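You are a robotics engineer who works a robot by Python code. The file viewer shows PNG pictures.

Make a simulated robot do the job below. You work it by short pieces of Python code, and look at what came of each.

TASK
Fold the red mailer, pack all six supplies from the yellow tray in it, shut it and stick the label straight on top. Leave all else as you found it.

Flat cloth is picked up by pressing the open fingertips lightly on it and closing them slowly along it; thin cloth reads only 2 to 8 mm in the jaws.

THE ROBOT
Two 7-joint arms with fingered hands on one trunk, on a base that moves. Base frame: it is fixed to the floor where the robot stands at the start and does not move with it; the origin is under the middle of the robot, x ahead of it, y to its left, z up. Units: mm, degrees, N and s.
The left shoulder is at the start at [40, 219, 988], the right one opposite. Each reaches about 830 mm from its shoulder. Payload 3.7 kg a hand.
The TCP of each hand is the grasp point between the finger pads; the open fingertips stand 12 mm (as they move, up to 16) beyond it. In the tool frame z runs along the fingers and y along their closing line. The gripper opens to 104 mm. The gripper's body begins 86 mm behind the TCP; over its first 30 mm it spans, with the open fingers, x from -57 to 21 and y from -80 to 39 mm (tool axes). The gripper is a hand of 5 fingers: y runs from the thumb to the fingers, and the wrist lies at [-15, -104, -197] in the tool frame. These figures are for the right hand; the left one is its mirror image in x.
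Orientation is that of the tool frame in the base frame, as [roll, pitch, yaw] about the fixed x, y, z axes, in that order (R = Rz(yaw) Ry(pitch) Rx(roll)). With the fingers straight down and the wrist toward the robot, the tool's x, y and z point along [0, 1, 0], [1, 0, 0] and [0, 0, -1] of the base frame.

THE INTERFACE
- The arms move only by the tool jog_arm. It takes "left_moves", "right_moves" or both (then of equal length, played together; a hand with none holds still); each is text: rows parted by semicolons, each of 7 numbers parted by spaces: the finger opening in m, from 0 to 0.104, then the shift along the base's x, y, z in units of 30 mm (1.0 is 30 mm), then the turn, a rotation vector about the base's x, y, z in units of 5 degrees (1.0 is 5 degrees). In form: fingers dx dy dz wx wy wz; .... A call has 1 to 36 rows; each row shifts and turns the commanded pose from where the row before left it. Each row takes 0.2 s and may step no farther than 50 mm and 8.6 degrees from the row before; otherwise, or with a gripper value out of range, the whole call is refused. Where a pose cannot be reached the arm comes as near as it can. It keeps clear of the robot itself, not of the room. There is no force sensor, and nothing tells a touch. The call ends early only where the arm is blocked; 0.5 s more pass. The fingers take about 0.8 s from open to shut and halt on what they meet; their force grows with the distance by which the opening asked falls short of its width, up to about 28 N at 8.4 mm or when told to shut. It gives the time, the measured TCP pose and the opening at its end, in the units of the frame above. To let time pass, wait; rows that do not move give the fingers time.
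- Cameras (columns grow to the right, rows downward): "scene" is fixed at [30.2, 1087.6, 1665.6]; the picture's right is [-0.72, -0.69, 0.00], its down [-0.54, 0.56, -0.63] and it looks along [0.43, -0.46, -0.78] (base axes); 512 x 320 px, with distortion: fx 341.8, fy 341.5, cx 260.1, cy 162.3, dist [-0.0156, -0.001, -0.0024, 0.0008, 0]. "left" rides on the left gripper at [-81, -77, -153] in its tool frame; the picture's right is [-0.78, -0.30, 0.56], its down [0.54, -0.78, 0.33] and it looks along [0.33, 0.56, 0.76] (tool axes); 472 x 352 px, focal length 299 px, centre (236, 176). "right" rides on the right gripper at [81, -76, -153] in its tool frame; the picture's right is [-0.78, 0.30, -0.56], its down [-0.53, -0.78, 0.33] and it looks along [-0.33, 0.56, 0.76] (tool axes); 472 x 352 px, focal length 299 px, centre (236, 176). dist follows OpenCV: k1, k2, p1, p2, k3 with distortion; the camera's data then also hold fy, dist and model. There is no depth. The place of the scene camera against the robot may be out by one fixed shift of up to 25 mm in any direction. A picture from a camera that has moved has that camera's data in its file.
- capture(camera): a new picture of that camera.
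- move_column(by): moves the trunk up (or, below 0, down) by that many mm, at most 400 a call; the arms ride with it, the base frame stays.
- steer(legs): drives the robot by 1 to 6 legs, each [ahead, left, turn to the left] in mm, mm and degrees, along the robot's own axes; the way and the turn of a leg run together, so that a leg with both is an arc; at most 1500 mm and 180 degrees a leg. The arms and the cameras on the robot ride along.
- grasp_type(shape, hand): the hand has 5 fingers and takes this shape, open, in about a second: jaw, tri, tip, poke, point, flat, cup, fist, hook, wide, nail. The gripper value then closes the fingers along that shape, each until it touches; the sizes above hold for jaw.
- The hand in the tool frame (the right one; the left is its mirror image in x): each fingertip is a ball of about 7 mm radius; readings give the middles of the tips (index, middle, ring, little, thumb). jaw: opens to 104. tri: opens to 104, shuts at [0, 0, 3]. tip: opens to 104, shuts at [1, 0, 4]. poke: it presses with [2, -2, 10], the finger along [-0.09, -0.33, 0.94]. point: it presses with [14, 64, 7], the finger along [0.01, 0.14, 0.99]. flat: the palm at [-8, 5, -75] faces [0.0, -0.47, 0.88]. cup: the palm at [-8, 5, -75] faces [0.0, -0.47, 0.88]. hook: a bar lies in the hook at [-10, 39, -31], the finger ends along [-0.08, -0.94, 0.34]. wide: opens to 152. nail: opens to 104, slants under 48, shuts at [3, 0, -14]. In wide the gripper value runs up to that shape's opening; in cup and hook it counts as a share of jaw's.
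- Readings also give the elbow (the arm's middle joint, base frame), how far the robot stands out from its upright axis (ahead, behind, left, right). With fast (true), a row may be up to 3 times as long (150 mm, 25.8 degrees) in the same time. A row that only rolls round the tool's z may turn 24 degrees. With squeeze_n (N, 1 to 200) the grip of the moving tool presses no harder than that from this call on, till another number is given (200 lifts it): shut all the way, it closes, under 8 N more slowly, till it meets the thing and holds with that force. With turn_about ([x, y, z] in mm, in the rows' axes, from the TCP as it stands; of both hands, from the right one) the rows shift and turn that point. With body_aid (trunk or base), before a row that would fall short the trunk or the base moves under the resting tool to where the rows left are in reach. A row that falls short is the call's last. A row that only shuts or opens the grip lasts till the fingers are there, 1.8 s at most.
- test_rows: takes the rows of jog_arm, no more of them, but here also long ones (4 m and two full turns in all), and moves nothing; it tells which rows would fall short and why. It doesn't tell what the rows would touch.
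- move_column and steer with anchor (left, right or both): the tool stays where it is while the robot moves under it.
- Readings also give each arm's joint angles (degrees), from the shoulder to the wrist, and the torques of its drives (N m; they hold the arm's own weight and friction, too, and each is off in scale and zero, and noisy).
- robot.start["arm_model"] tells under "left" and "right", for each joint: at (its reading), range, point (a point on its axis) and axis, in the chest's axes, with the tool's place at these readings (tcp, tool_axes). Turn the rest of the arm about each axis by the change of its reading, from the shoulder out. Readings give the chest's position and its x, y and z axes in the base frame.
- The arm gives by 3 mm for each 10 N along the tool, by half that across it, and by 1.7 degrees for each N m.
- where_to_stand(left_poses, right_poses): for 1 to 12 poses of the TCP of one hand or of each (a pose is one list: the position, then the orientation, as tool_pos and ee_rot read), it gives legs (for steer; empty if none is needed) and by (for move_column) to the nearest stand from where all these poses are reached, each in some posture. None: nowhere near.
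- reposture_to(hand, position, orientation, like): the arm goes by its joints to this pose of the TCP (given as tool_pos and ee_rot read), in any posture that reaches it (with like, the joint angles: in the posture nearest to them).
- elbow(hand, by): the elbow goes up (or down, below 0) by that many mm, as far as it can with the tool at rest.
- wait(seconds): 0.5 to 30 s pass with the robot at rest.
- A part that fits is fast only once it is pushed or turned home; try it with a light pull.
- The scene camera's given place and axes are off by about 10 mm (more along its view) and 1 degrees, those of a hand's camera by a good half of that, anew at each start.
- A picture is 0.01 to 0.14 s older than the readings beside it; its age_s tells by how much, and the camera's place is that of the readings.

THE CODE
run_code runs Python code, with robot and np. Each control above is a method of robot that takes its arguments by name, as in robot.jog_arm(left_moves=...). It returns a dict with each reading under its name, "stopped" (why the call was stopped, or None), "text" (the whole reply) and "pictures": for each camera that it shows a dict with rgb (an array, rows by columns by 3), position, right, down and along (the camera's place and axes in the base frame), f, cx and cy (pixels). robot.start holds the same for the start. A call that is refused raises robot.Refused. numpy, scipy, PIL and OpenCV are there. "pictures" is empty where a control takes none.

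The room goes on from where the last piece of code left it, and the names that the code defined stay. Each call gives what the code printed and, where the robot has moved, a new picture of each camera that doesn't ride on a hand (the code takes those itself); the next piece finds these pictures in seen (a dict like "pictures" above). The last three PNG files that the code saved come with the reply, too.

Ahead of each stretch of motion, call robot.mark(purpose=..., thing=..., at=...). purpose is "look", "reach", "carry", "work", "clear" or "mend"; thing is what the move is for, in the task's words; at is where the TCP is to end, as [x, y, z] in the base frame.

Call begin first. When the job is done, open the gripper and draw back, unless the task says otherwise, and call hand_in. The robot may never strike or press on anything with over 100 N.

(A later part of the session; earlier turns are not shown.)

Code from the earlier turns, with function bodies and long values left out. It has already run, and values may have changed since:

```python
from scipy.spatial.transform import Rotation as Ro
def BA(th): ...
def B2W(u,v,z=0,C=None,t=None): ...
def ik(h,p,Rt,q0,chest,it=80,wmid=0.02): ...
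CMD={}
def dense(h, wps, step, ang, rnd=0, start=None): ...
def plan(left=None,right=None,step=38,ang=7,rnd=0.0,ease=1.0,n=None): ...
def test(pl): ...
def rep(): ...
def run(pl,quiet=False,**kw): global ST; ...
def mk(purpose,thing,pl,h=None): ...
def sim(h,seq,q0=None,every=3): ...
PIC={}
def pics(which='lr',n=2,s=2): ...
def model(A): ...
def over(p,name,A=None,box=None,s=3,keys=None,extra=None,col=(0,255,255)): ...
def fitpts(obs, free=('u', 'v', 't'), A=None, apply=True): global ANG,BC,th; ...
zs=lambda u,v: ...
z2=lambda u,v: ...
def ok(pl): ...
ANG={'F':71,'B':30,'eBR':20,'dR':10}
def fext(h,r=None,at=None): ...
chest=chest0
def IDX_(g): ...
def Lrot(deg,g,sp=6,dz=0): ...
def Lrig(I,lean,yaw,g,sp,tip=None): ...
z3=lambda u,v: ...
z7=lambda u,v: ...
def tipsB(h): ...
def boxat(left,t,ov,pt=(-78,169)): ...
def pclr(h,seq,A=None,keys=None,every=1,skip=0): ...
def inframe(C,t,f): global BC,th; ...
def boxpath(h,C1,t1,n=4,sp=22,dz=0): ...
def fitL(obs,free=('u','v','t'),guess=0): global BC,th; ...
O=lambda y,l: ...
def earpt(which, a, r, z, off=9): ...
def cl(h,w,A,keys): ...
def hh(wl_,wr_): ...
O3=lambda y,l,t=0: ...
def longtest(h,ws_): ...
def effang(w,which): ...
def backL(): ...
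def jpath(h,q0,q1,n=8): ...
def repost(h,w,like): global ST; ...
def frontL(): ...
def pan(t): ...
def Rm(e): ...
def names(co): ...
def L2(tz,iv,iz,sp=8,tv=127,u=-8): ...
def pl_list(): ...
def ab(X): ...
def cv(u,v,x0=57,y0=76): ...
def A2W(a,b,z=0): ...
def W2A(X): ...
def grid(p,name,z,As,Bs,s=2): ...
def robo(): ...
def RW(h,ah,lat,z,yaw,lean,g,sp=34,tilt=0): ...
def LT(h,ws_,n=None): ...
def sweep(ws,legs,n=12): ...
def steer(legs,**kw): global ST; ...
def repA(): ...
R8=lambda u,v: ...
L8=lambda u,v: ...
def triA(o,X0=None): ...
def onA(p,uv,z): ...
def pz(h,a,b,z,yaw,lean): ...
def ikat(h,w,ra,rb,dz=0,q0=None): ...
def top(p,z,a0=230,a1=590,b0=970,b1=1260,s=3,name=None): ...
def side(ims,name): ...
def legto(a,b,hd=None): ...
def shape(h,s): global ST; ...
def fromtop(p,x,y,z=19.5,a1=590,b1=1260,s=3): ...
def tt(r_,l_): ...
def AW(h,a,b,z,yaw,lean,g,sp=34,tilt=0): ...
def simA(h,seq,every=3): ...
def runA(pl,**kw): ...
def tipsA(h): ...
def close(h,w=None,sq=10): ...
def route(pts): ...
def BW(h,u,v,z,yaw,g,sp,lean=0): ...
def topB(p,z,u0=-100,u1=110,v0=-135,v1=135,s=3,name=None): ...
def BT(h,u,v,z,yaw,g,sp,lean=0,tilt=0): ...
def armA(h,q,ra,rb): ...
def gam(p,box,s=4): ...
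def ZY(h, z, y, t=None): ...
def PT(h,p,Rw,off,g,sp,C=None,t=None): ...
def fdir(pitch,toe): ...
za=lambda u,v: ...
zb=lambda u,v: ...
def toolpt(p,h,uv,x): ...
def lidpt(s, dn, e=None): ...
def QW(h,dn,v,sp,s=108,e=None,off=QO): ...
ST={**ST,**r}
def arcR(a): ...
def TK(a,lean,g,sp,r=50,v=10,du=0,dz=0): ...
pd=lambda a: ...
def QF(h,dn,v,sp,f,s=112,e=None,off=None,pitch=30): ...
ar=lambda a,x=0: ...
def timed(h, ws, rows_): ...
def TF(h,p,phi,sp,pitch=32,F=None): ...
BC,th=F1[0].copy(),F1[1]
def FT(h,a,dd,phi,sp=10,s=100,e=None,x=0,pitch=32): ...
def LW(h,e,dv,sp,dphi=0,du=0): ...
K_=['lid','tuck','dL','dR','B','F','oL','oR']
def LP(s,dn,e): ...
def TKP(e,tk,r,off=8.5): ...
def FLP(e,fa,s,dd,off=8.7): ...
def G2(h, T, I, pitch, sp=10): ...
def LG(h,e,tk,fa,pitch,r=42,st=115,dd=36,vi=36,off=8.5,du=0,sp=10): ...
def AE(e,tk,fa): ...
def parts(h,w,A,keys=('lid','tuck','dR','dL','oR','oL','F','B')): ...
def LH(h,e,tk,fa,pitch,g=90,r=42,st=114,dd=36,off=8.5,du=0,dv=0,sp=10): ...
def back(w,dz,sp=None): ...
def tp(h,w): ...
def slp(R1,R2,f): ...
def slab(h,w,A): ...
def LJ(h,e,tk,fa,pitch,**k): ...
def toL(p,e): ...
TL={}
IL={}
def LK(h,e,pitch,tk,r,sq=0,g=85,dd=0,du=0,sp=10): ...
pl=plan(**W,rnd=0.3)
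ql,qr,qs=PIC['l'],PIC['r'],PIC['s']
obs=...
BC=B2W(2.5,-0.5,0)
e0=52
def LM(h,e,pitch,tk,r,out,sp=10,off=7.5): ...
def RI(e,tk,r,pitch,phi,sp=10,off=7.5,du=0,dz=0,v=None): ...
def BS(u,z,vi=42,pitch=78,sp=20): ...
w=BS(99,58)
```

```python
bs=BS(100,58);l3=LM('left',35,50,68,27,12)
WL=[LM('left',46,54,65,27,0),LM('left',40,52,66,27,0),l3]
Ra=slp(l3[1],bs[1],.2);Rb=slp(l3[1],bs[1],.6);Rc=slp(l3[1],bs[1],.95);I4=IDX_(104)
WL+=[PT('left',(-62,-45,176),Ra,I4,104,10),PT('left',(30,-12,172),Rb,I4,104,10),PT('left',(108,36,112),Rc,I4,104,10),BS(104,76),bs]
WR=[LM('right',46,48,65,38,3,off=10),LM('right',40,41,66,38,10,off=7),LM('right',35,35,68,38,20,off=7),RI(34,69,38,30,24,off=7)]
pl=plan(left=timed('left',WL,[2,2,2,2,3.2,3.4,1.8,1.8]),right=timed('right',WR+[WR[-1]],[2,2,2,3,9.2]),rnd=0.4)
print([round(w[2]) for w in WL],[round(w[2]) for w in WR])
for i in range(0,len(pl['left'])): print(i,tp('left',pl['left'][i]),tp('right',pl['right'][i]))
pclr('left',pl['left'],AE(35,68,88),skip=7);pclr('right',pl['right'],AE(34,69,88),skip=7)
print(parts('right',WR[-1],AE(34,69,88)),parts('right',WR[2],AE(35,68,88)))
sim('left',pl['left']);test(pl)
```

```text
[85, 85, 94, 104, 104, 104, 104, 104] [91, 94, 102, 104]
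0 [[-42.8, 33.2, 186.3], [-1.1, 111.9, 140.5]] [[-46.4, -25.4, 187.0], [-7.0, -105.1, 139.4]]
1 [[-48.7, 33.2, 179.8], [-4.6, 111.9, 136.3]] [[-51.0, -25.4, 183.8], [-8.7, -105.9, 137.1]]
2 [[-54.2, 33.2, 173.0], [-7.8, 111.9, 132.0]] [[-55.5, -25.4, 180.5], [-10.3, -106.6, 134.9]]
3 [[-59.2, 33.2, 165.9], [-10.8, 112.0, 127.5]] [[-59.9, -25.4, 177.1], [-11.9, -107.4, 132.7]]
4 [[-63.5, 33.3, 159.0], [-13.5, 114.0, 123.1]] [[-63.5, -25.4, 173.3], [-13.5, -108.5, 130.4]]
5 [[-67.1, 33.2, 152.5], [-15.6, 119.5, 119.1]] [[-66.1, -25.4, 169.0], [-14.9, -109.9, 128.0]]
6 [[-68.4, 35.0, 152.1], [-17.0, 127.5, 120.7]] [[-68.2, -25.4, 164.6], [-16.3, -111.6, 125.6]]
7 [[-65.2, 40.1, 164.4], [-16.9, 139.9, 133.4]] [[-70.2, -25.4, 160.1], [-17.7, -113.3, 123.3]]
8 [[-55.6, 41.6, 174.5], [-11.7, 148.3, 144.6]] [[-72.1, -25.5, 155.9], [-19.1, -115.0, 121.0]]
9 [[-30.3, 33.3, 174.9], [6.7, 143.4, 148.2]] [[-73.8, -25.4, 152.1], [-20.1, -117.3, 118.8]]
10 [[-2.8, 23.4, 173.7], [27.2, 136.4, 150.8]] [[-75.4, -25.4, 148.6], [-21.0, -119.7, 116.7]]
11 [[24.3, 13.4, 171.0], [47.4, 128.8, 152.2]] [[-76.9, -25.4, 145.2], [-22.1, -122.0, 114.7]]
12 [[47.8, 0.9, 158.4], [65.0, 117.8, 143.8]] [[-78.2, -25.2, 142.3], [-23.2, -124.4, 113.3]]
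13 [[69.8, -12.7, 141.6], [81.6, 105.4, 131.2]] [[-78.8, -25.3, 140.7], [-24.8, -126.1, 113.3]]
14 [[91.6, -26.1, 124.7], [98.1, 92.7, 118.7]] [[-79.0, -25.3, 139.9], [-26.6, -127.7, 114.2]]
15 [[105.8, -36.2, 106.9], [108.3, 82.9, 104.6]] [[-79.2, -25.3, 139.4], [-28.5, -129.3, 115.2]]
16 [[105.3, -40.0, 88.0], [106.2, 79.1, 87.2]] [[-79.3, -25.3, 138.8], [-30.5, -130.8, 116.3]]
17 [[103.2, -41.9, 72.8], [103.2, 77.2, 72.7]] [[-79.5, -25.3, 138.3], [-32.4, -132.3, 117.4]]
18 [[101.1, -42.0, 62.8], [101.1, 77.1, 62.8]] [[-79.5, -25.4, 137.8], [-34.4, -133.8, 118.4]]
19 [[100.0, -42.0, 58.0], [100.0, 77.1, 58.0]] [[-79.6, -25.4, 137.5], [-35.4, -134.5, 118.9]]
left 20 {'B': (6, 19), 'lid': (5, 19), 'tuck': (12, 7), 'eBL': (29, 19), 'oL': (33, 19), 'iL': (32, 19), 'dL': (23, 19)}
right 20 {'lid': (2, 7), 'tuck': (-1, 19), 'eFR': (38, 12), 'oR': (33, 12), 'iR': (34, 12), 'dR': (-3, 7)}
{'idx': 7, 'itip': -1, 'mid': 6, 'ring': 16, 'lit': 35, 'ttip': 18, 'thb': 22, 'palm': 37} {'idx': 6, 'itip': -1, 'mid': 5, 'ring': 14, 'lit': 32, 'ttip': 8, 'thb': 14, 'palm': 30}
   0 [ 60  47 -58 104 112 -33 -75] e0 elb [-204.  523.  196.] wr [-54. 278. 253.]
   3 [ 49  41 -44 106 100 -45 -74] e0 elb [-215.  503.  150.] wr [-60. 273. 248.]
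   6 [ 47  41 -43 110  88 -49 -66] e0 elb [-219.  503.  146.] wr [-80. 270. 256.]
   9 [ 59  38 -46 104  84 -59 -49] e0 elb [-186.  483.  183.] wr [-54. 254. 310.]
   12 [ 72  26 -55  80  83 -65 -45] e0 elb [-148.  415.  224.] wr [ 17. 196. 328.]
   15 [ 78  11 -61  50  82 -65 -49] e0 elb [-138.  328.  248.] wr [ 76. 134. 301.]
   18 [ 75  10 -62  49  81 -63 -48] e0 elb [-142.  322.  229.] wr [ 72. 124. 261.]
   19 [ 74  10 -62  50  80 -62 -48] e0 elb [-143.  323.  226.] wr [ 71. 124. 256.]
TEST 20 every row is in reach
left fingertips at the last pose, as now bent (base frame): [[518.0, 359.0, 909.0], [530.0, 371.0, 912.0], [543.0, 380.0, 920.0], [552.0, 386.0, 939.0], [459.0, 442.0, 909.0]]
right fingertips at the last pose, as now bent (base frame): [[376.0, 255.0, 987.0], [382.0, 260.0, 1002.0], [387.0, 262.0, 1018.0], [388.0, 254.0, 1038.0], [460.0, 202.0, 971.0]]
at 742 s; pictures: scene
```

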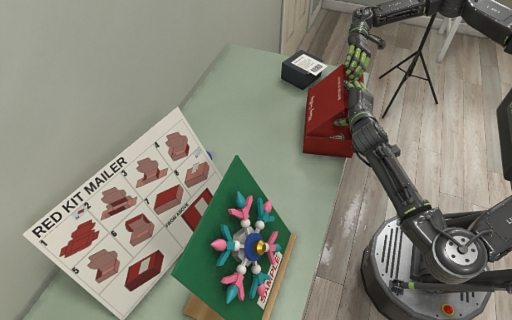

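```python
bs=BS(106,58)
WL=WL[:5]+[PT('left',(112,36,112),Rc,I4,104,10),BS(109,76),bs]
WR=WR[:4]+[RI(33,71,38,24,20,off=7)]
tl=timed('left',WL,[2,2,2,2,3.2,3.4,1.8,1.8]);tr=timed('right',WR,[2,2,2,3,9.2])
print(dense('left',tl,38,7)[0][-1],dense('right',tr,38,7)[0][-1])
pl=plan(left=tl,right=tr,rnd=0.4)
for i in range(0,9): print(i,tp('left',pl['left'][i]),tp('right',pl['right'][i]))
pclr('left',pl['left'],AE(35,68,88),skip=7);pclr('right',pl['right'],AE(34,69,88),skip=7)
assert abs(dense('left',tl,38,7)[0][-1]-dense('right',tr,38,7)[0][-1])<0.7
ok(pl);mk('work','mailer lid',pl);run(pl)
for h in pl: print(h,tp(h,pl[h][-1]),fext(h).round(1))
pics('lrs',1)
```

```text
18.2 18.2
0 [[-42.8, 33.2, 186.3], [-1.1, 111.9, 140.5]] [[-48.7, -25.4, 185.4], [-7.9, -105.5, 138.2]]
1 [[-48.7, 33.2, 179.8], [-4.6, 111.9, 136.3]] [[-57.9, -25.4, 178.7], [-11.2, -107.0, 133.7]]
2 [[-54.2, 33.2, 173.0], [-7.8, 111.9, 132.0]] [[-65.0, -25.4, 171.0], [-14.3, -109.3, 129.1]]
3 [[-59.2, 33.2, 165.9], [-10.8, 112.0, 127.5]] [[-69.4, -25.4, 162.0], [-17.1, -112.5, 124.3]]
4 [[-63.5, 33.3, 159.0], [-13.5, 114.0, 123.1]] [[-73.1, -25.4, 153.6], [-19.7, -116.4, 119.7]]
5 [[-67.1, 33.2, 152.5], [-15.6, 119.5, 119.1]] [[-76.3, -25.4, 146.4], [-21.7, -121.1, 115.4]]
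6 [[-68.4, 35.0, 152.1], [-17.0, 127.5, 120.7]] [[-78.6, -25.3, 141.1], [-24.2, -125.5, 113.1]]
7 [[-65.2, 40.1, 164.4], [-16.9, 139.9, 133.4]] [[-79.1, -25.3, 139.5], [-27.9, -128.7, 114.9]]
8 [[-55.6, 41.6, 174.5], [-11.7, 148.3, 144.6]] [[-79.4, -25.3, 138.5], [-31.8, -131.8, 117.0]]
left 20 {'B': (12, 19), 'lid': (11, 7), 'tuck': (12, 7), 'eBL': (31, 19), 'oL': (36, 19), 'iL': (36, 19), 'dL': (24, 7)}
right 20 {'lid': (16, 7), 'tuck': (-4, 19), 'oR': (36, 7), 'iR': (37, 7), 'dR': (12, 7)}
t 747.5
left jaw tcpB [109.2  16.4  61.1] err [ 0.9 -0.8 -0.4] [-0.1 -0.2 -0.2] w 96.1 idx [105.9 -43.   60. ] thb [107.2  75.2  57.6] q [ 84  11 -88  46 106 -51 -52] elb [-137.  326.  275.]
right jaw tcpB [-62.7 -83.1 132.5] err [-0.4 -1.   0.4] [0.2 0.1 0.2] w 103.8 idx [-82.4 -26.4 134.8] thb [ -42.5 -137.8  123.2] q [  85   63 -102  105   -6   28   12] elb [-446. -373.  287.]
left [[106.0, -42.0, 58.0], [106.0, 77.1, 58.0]] [ 0.1 -0.4  0.1]
right [[-80.1, -25.4, 133.5], [-41.4, -137.6, 122.8]] [1.1 1.9 1.4]
at 749 s; pictures: scene, left.png, right.png, scene.png
```

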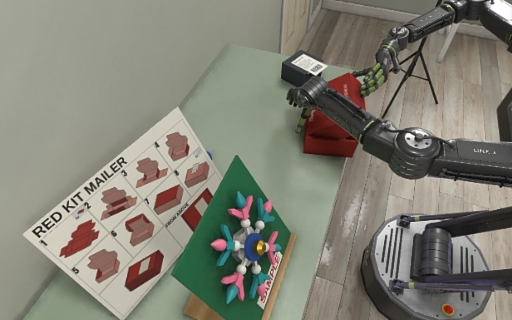

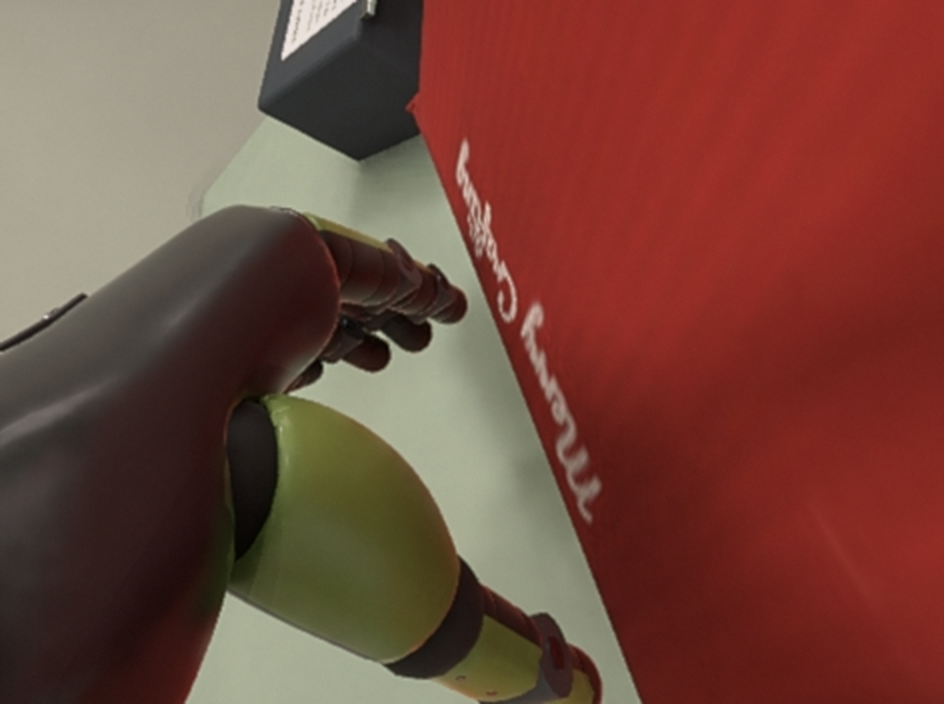

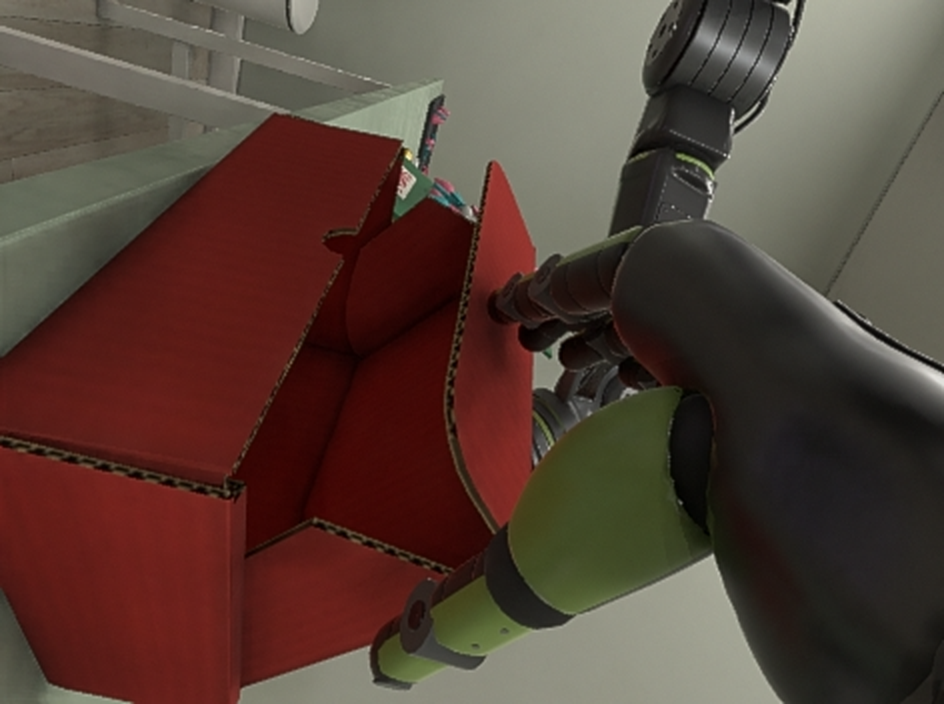

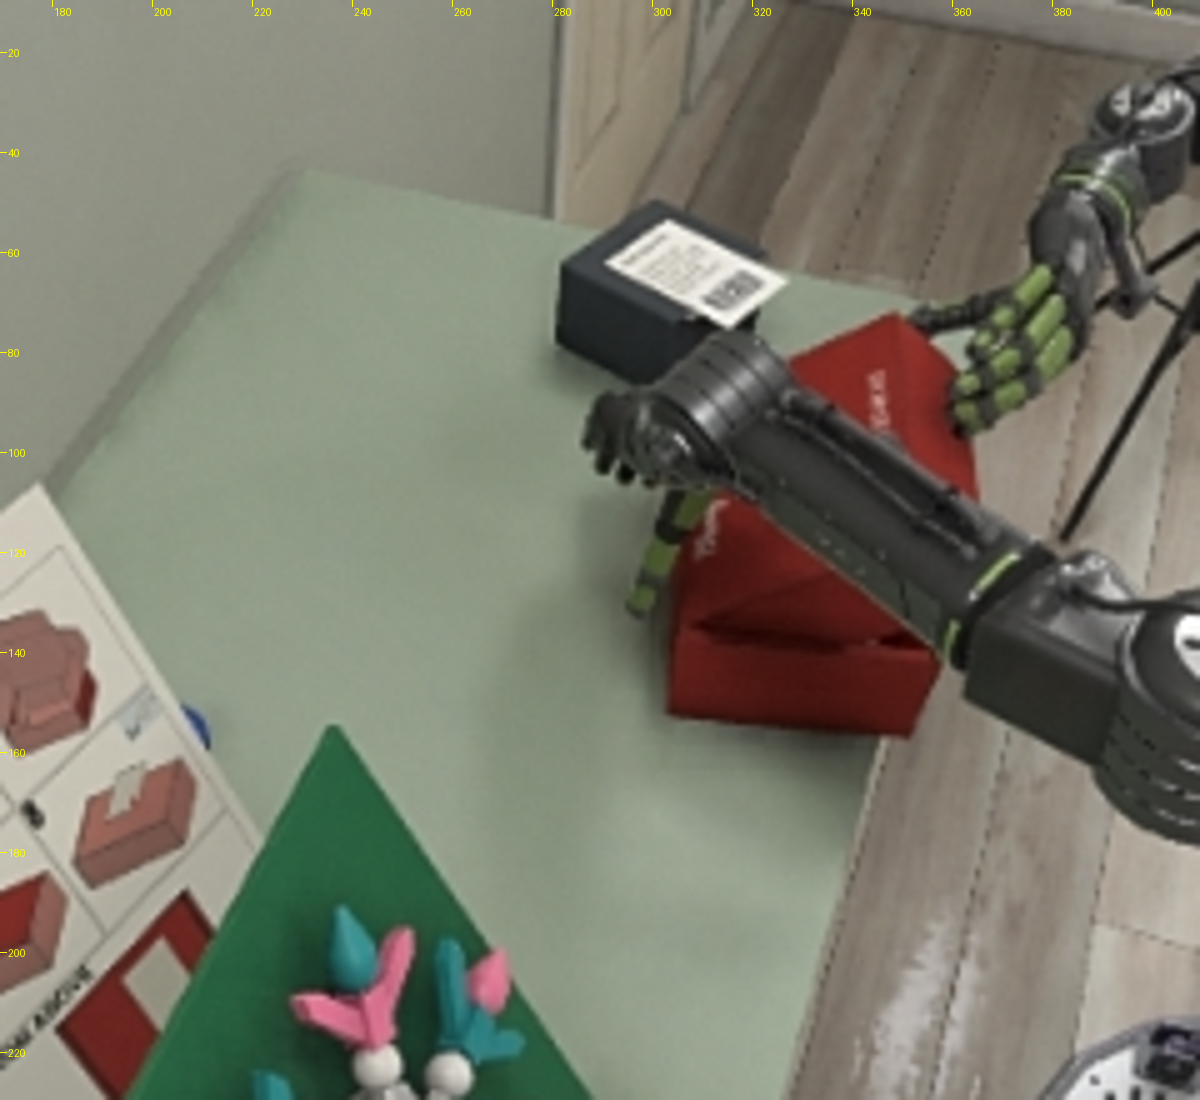

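```python
ql,qr,qs=PIC['l'],PIC['r'],PIC['s'];ANG.update(lid=60,tuck=68,dR=88,dL=88)
obs=[(qr,k,z2(*uv)) for k,uv in[(('F',1),(232,478)),(('F',7),(402,141)),(('F',8),(277,113)),(('F',2),(343,260)),(('F',6),(357,231)),(('dR',5),(315,520)),(('dL',5),(428,197)),(('tuck',4),(491,165)),(('tuck',3),(450,425)),(('lid',2),(534,250)),(('lid',3),(355,357)),((78,-118,-1.5),(50,683))]]
obs+=[(ql,k,z2(*uv)) for k,uv in[(('B',1),(411,106))]]
obs+=[(qs,k,zs(*uv)) for k,uv in[(('lid',1),(895,314)),(('base',2),(668,712)),(('base',1),(908,738))]]
fitpts(obs,free=('u','v','t','B','F','lid','tuck','dL','dR'),apply=True)
print(W2A(BC),180-ANG['B']-ANG['lid']);rep()
over(PIC['l'],'a.png',s=2,keys=K_);over(PIC['r'],'b.png',s=2,keys=K_);over(PIC['s'],'c.png',box=(260,20,400,180),s=6,keys=K_)
```

```text
{'u': np.float64(3.1), 'v': np.float64(-6.3), 't': np.float64(1.4), 'B': np.float64(86.9), 'F': np.float64(84.9), 'lid': np.float64(57.7), 'tuck': np.float64(71.7), 'dL': np.float64(81.5), 'dR': np.float64(92.6)} res [-0.5 -0.4 -0.5 -0.4 -3.3  0.2 -1.3  0.1 -1.2  0.6  2.3  0.4  0.5  0.3
  0.4 -1.1 -0.7 -3.1 -0.5  0.2  1.5  3.3 -0.3  0.3  0.7  5.3 -0.5 -0.7
  1.4  0.1  1.5 -1.2]
pose [423.1 323.3 851.5] 37.43
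[ 86.50852215 125.33895065   0.97951052] 35.405766596914965
left jaw tcpB [106.6  20.2  61.1] err [ 0.9 -0.8 -0.4] [-0.1 -0.2 -0.2] w 96.1 idx [101.8 -39.2  60. ] thb [106.   79.   57.6] q [ 84  11 -88  46 106 -51 -52] elb [-132.  336.  275.]
right jaw tcpB [-67.6 -75.2 132.5] err [-0.4 -1.   0.4] [0.2 0.1 0.2] w 103.8 idx [-86.  -18.1 134.8] thb [ -48.8 -130.4  123.2] q [  85   63 -102  105   -6   28   12] elb [-458. -356.  287.]
at 749 s; pictures: a.png, b.png, c.png
```

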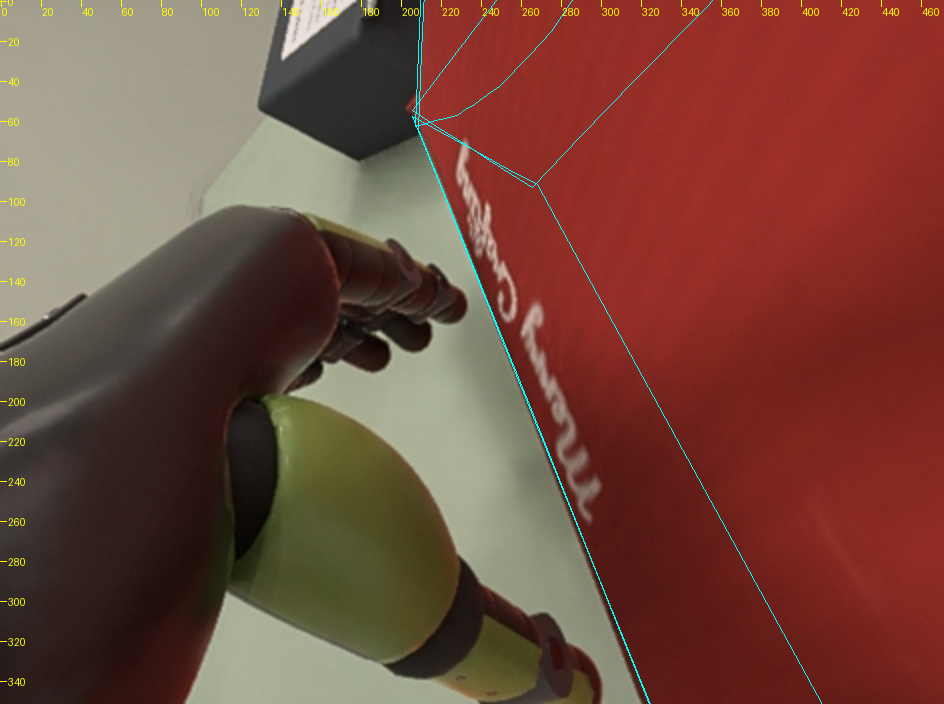

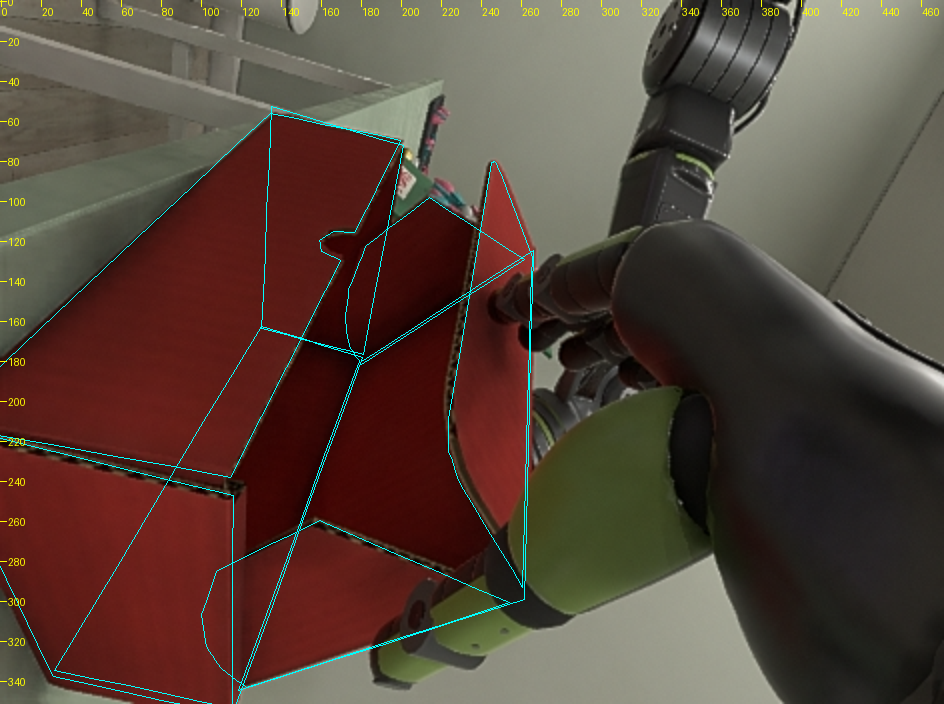

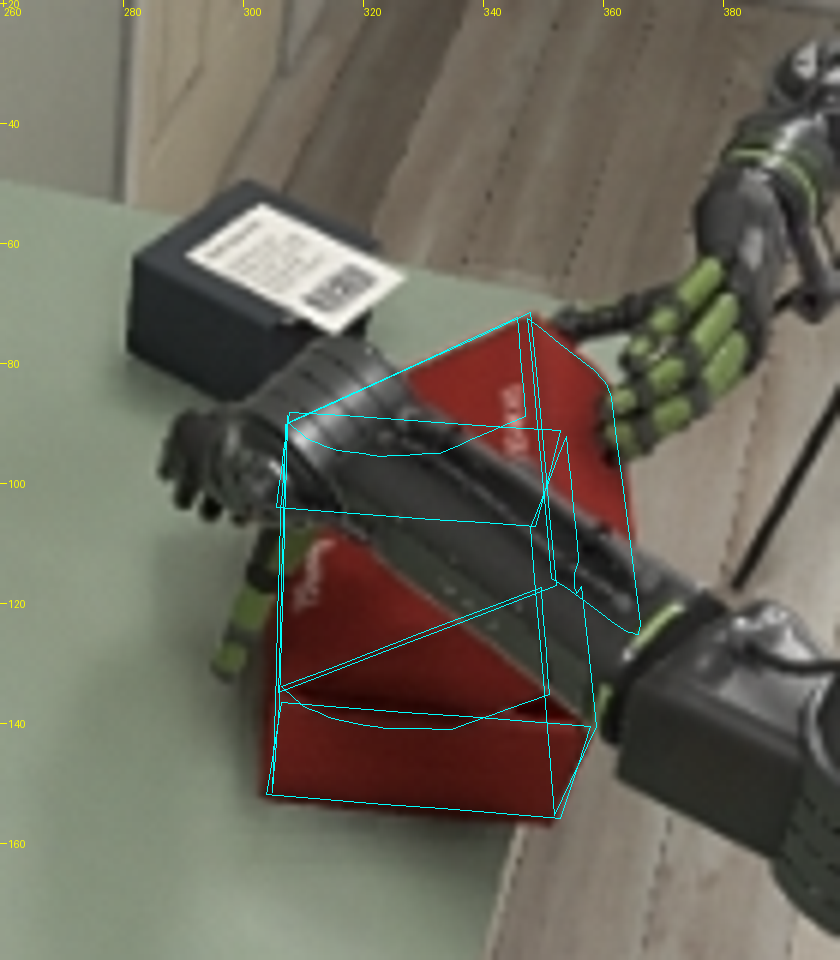

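```python
H0=np.array([91,0,70.2]);vI=tp('right',CMD['right'])[0][1];print(vI,tp('right',CMD['right']))
WR=[RI(34.5,72,42,21,19,off=7,du=-2,v=vI),RI(33,81,41.5,15,17,off=6.5,v=vI),RI(31.5,92,41,9,15,off=5.5,v=vI),RI(30,104,41,5,14,off=5,v=vI)]
print([tp('right',w) for w in WR])
pl=plan(right=timed('right',WR,[2,2,2,2]),rnd=0.3);sim('right',pl['right']);pclr('right',pl['right'],keys=['F','oR','iR','dR'])
ok(pl);mk('work','mailer tuck flap',pl);run(pl)
for h in ('left','right'): print(h,tp(h,CMD[h]),fext(h).round(1))
pics('lrs',1)
```

```text
-17.1 [[-83.7, -17.1, 133.5], [-47.6, -130.2, 122.8]]
[[[-72.6, -17.1, 135.4], [-35.2, -129.9, 127.5]], [[-67.8, -17.1, 125.7], [-33.6, -131.2, 122.7]], [[-62.3, -17.1, 115.9], [-31.9, -132.3, 117.1]], [[-55.4, -17.1, 107.4], [-27.2, -132.8, 111.0]]]
   0 [ 79  62 -95 104 -13  28  18] e0 elb [-458. -360.  270.] wr [-199. -237.  206.]
   3 [ 64  61 -78 104 -21  27  16] e0 elb [-463. -355.  232.] wr [-200. -233.  188.]
   6 [ 50  59 -65 104 -21  24   3] e0 elb [-474. -345.  192.] wr [-209. -226.  156.]
   8 [ 45  57 -61 103 -22  24  -1] e0 elb [-476. -339.  176.] wr [-208. -224.  142.]
right 9 {'F': (31, 8), 'oR': (30, 8), 'iR': (32, 8), 'dR': (15, 1)}
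t 753.4
left jaw tcpB [106.9  21.9  61.9] err [1.2 0.9 0.4] [-0.1 -0.  -0. ] w 95.5 idx [103.1 -33.1  59.4] thb [106.1  80.8  58.4] q [ 84  11 -88  45 106 -52 -52] elb [-132.  336.  275.]
right jaw tcpB [-45.1 -77.1 113. ] err [-1.  -1.9  0.6] [0.4 0.3 0.5] w 101.0 idx [-58.4 -19.9 108.7] thb [ -28.6 -133.7  111. ] q [ 59  60 -79 102   3  24 -21] elb [-465. -346.  218.]
left [[102.0, -38.2, 58.0], [104.8, 80.9, 58.0]] [ 1.5 -1.   1. ]
right [[-55.4, -17.1, 107.4], [-27.2, -132.8, 111.0]] [-4.9 -0.7  3.5]
at 755 s; pictures: scene, left.png, right.png, scene.png
```

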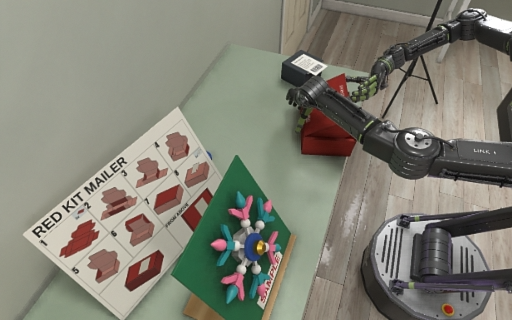

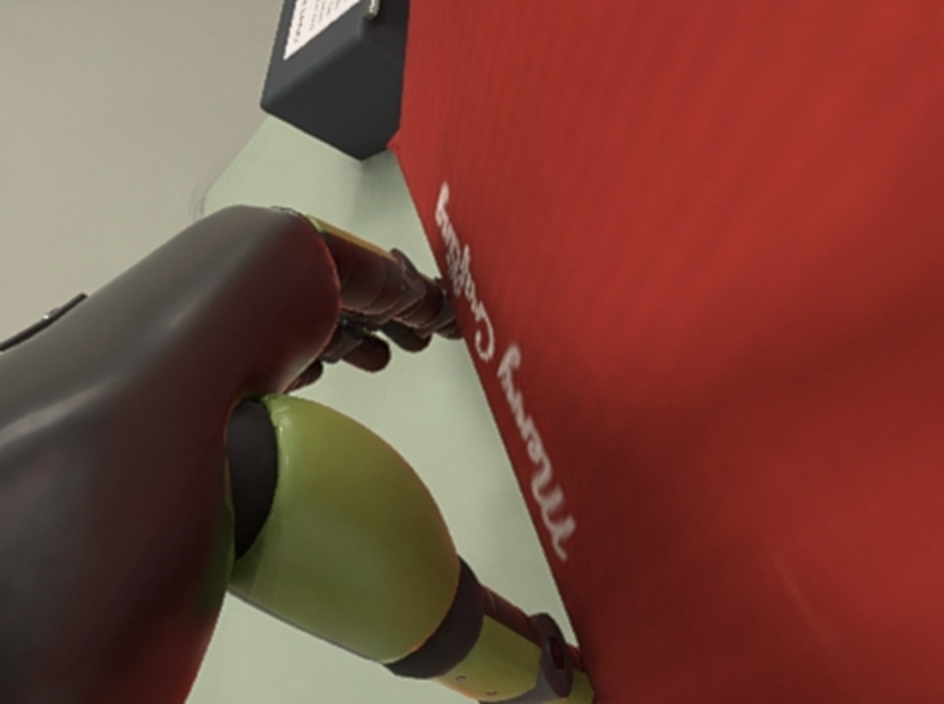

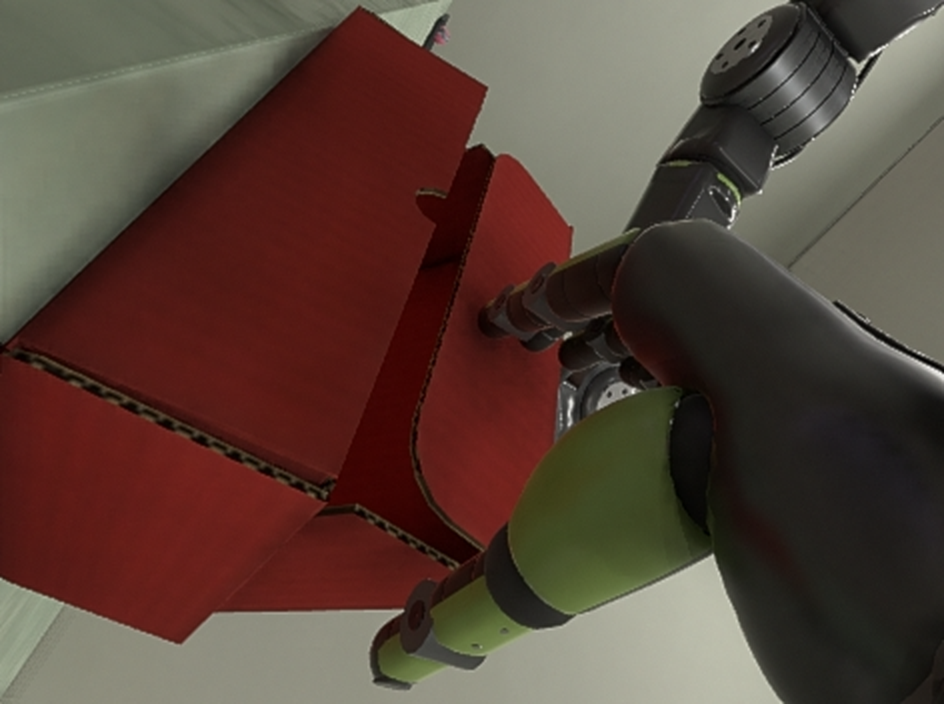

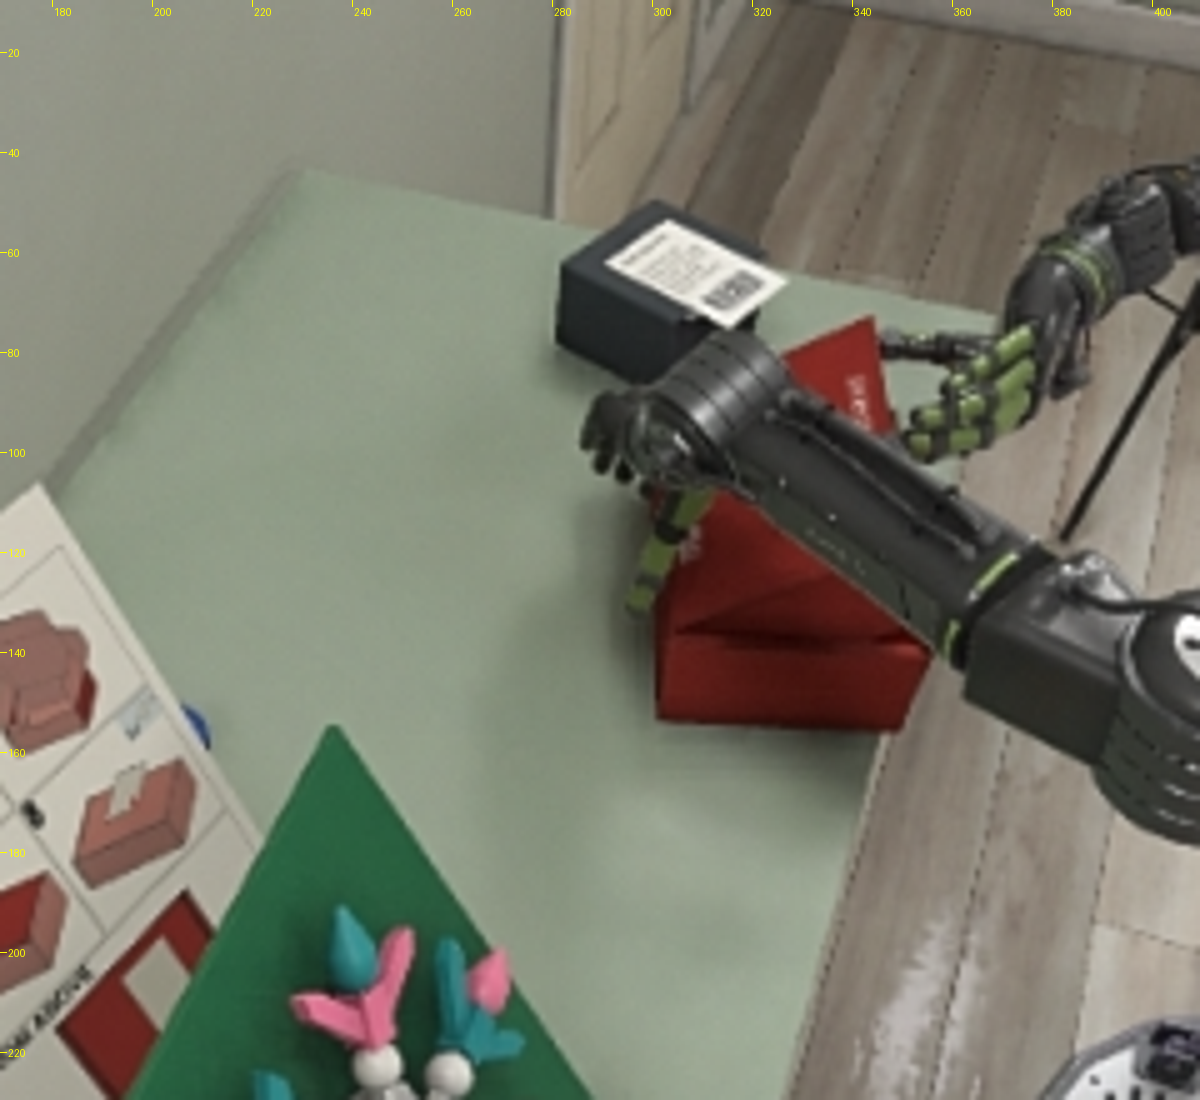

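```python
ql,qr,qs=PIC['l'],PIC['r'],PIC['s'];ANG.update(lid=65,tuck=100,dR=88,dL=88,B=83)
obs=[(qr,k,z2(*uv)) for k,uv in[(('F',1),(335,482)),(('F',7),(487,88)),(('F',8),(360,6)),(('F',0),(15,345)),(('F',2),(437,222)),(('F',6),(449,195)),(('dR',5),(355,508)),(('dL',5),(483,147)),(('tuck',4),(499,155)),(('tuck',3),(415,440)),(('lid',2),(571,228)),((78,-118,72),(182,643))]]
obs+=[(ql,k,z2(*uv)) for k,uv in[(('B',1),(395,145))]]
obs+=[(qs,k,zs(*uv)) for k,uv in[(('lid',1),(872,317)),(('base',2),(657,718)),(('base',1),(902,730))]]
fitpts(obs,free=('u','v','t','B','F','lid','tuck'),apply=True)
M_=model(ANG);print(W2A(BC),180-ANG['B']-ANG['lid'],M_['tuck'][[0,3]].round(1),M_['F'][1].round(1));rep()
over(PIC['l'],'a.png',s=2,keys=K_);over(PIC['r'],'b.png',s=2,keys=K_);over(PIC['s'],'c.png',box=(260,20,400,180),s=6,keys=K_)
```

```text
{'u': np.float64(12.3), 'v': np.float64(1.0), 't': np.float64(2.4), 'B': np.float64(89.9), 'F': np.float64(83.9), 'lid': np.float64(58.2), 'tuck': np.float64(102.7)} res [ 2.  -2.8  0.7  0.1 -1.6  1.9 -0.  -0.8 -1.   2.6 -0.8 -0.1  0.1  2.6
 -0.8 -0.1  0.7 -1.7 -0.4  3.3  1.4 -1.1  2.3  1.6  1.9  3.5  1.1  0.3
  1.2 -0.3  0.2 -0.4]
pose [432.2 331.6 851.5] 39.78
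[ 98.2132923  129.25190724   0.97951052] 31.888123245337816 [[ -49.8 -102.   149.5]
 [ -71.1  -89.    88.1]] [ -82.5 -114.    68.8]
left jaw tcpB [95.4 17.  61.9] err [1.2 0.9 0.4] [-0.1 -0.  -0. ] w 95.5 idx [ 89.3 -37.8  59.4] thb [97.  75.8 58.4] q [ 84  11 -88  45 106 -52 -52] elb [-130.  341.  275.]
right jaw tcpB [-60.6 -75.7 113. ] err [-1.1 -1.8  0.6] [0.4 0.3 0.5] w 101.0 idx [-71.5 -18.  108.7] thb [ -46.4 -132.9  111. ] q [ 59  60 -79 102   3  24 -21] elb [-491. -327.  218.]
at 755 s; pictures: a.png, b.png, c.png
```

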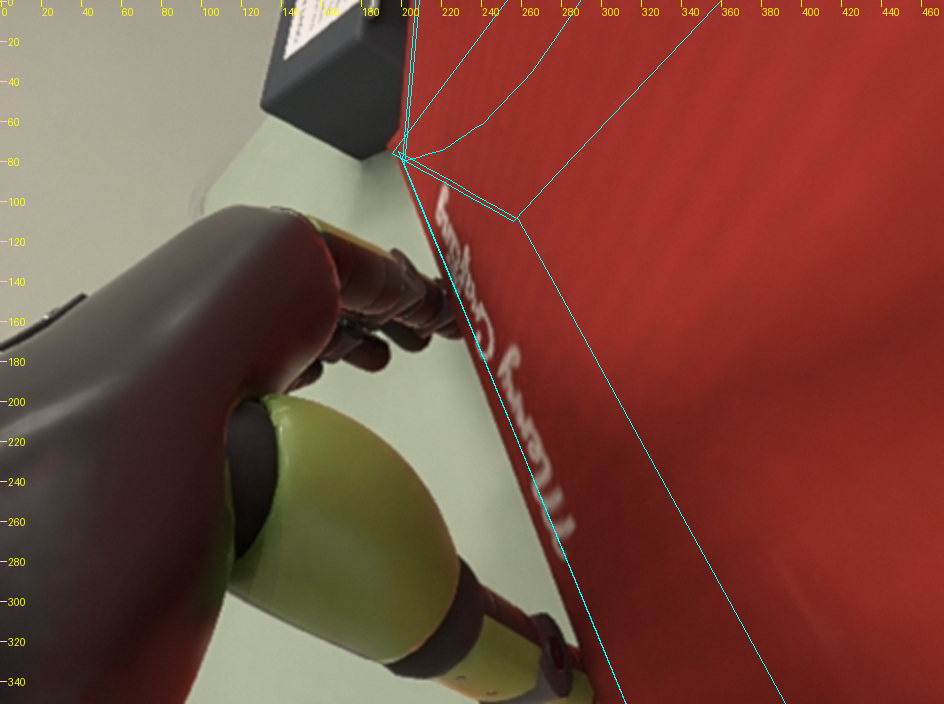

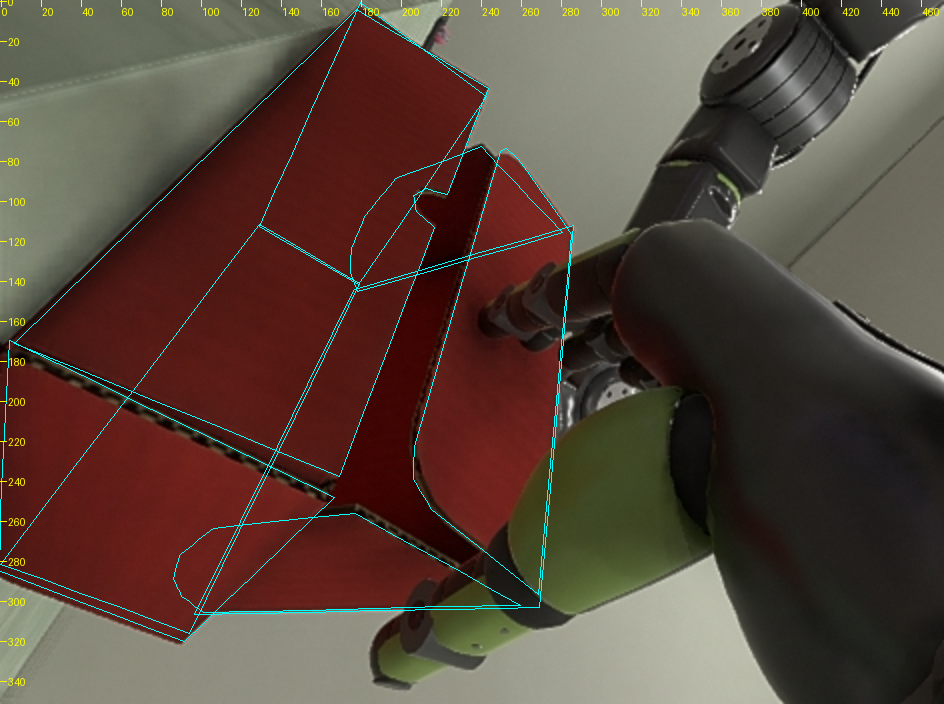

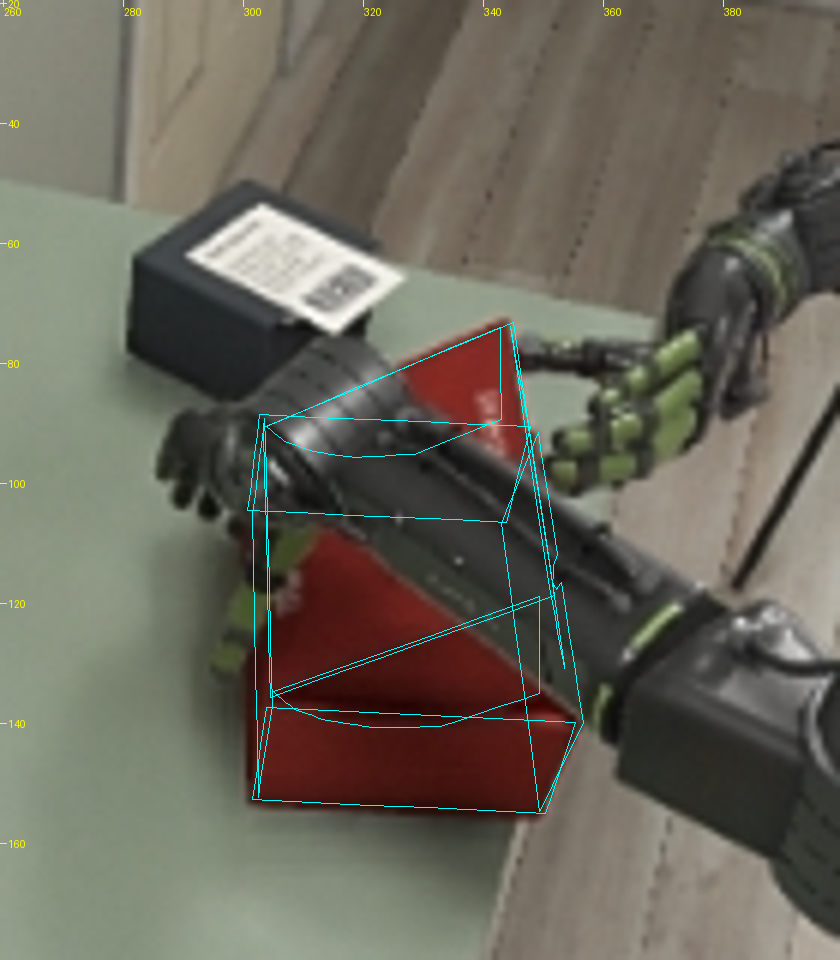

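```python
I_,T_=tp('right',CMD['right']);print(I_,T_);Rr_=CMD['right'][1];Rr2=Ro.from_rotvec(BA(th)[:,1]*np.radians(5)).as_matrix()@Rr_
WR=[PT('right',(I_[0]+1.5,I_[1],I_[2]-12),slp(Rr_,Rr2,.3),I4,104,5),PT('right',(I_[0]+1.5,I_[1],78),Rr2,I4,104,5)]
print([tp('right',w) for w in WR],parts('right',WR[-1],ANG,keys=('F','oR','iR')))
pl=plan(right=WR,rnd=0.3);ok(pl);mk('work','mailer tuck flap',pl);run(pl)
for h in ('left','right'): print(h,tp(h,CMD[h]),fext(h).round(1))
pics('lrs',1)
```

```text
[-68.4, -15.3, 107.4] [-45.0, -132.1, 111.0]
[[[-66.9, -15.3, 95.4], [-43.4, -132.1, 98.3]], [[-66.9, -15.3, 78.0], [-43.2, -132.1, 79.5]]] {'idx': 3, 'itip': 8, 'mid': 20, 'ring': 36, 'lit': 52, 'ttip': 7, 'thb': 10, 'palm': 34}
t 759.2
left jaw tcpB [96.1 18.7 61.8] err [1.9 2.6 0.3] [-0.  -0.   0.3] w 98.6 idx [ 90.9 -39.9  60. ] thb [97.  77.8 59.4] q [ 84  11 -88  46 106 -52 -52] elb [-130.  341.  275.]
right jaw tcpB [-59.3 -74.4  82.1] err [-1.8 -0.5 -0.1] [0.  0.  0.4] w 103.0 idx [-65.9 -24.9  77.7] thb [ -45.4 -131.7   79.3] q [ 60  59 -83 100   2  24 -18] elb [-484. -325.  214.]
left [[88.0, -42.8, 58.0], [95.7, 76.0, 58.0]] [2.7 0.9 0.8]
right [[-66.9, -15.3, 78.0], [-43.2, -132.1, 79.5]] [-3.4 -0.7  2.1]
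at 759 s; pictures: scene, left.png, right.png, scene.png
```

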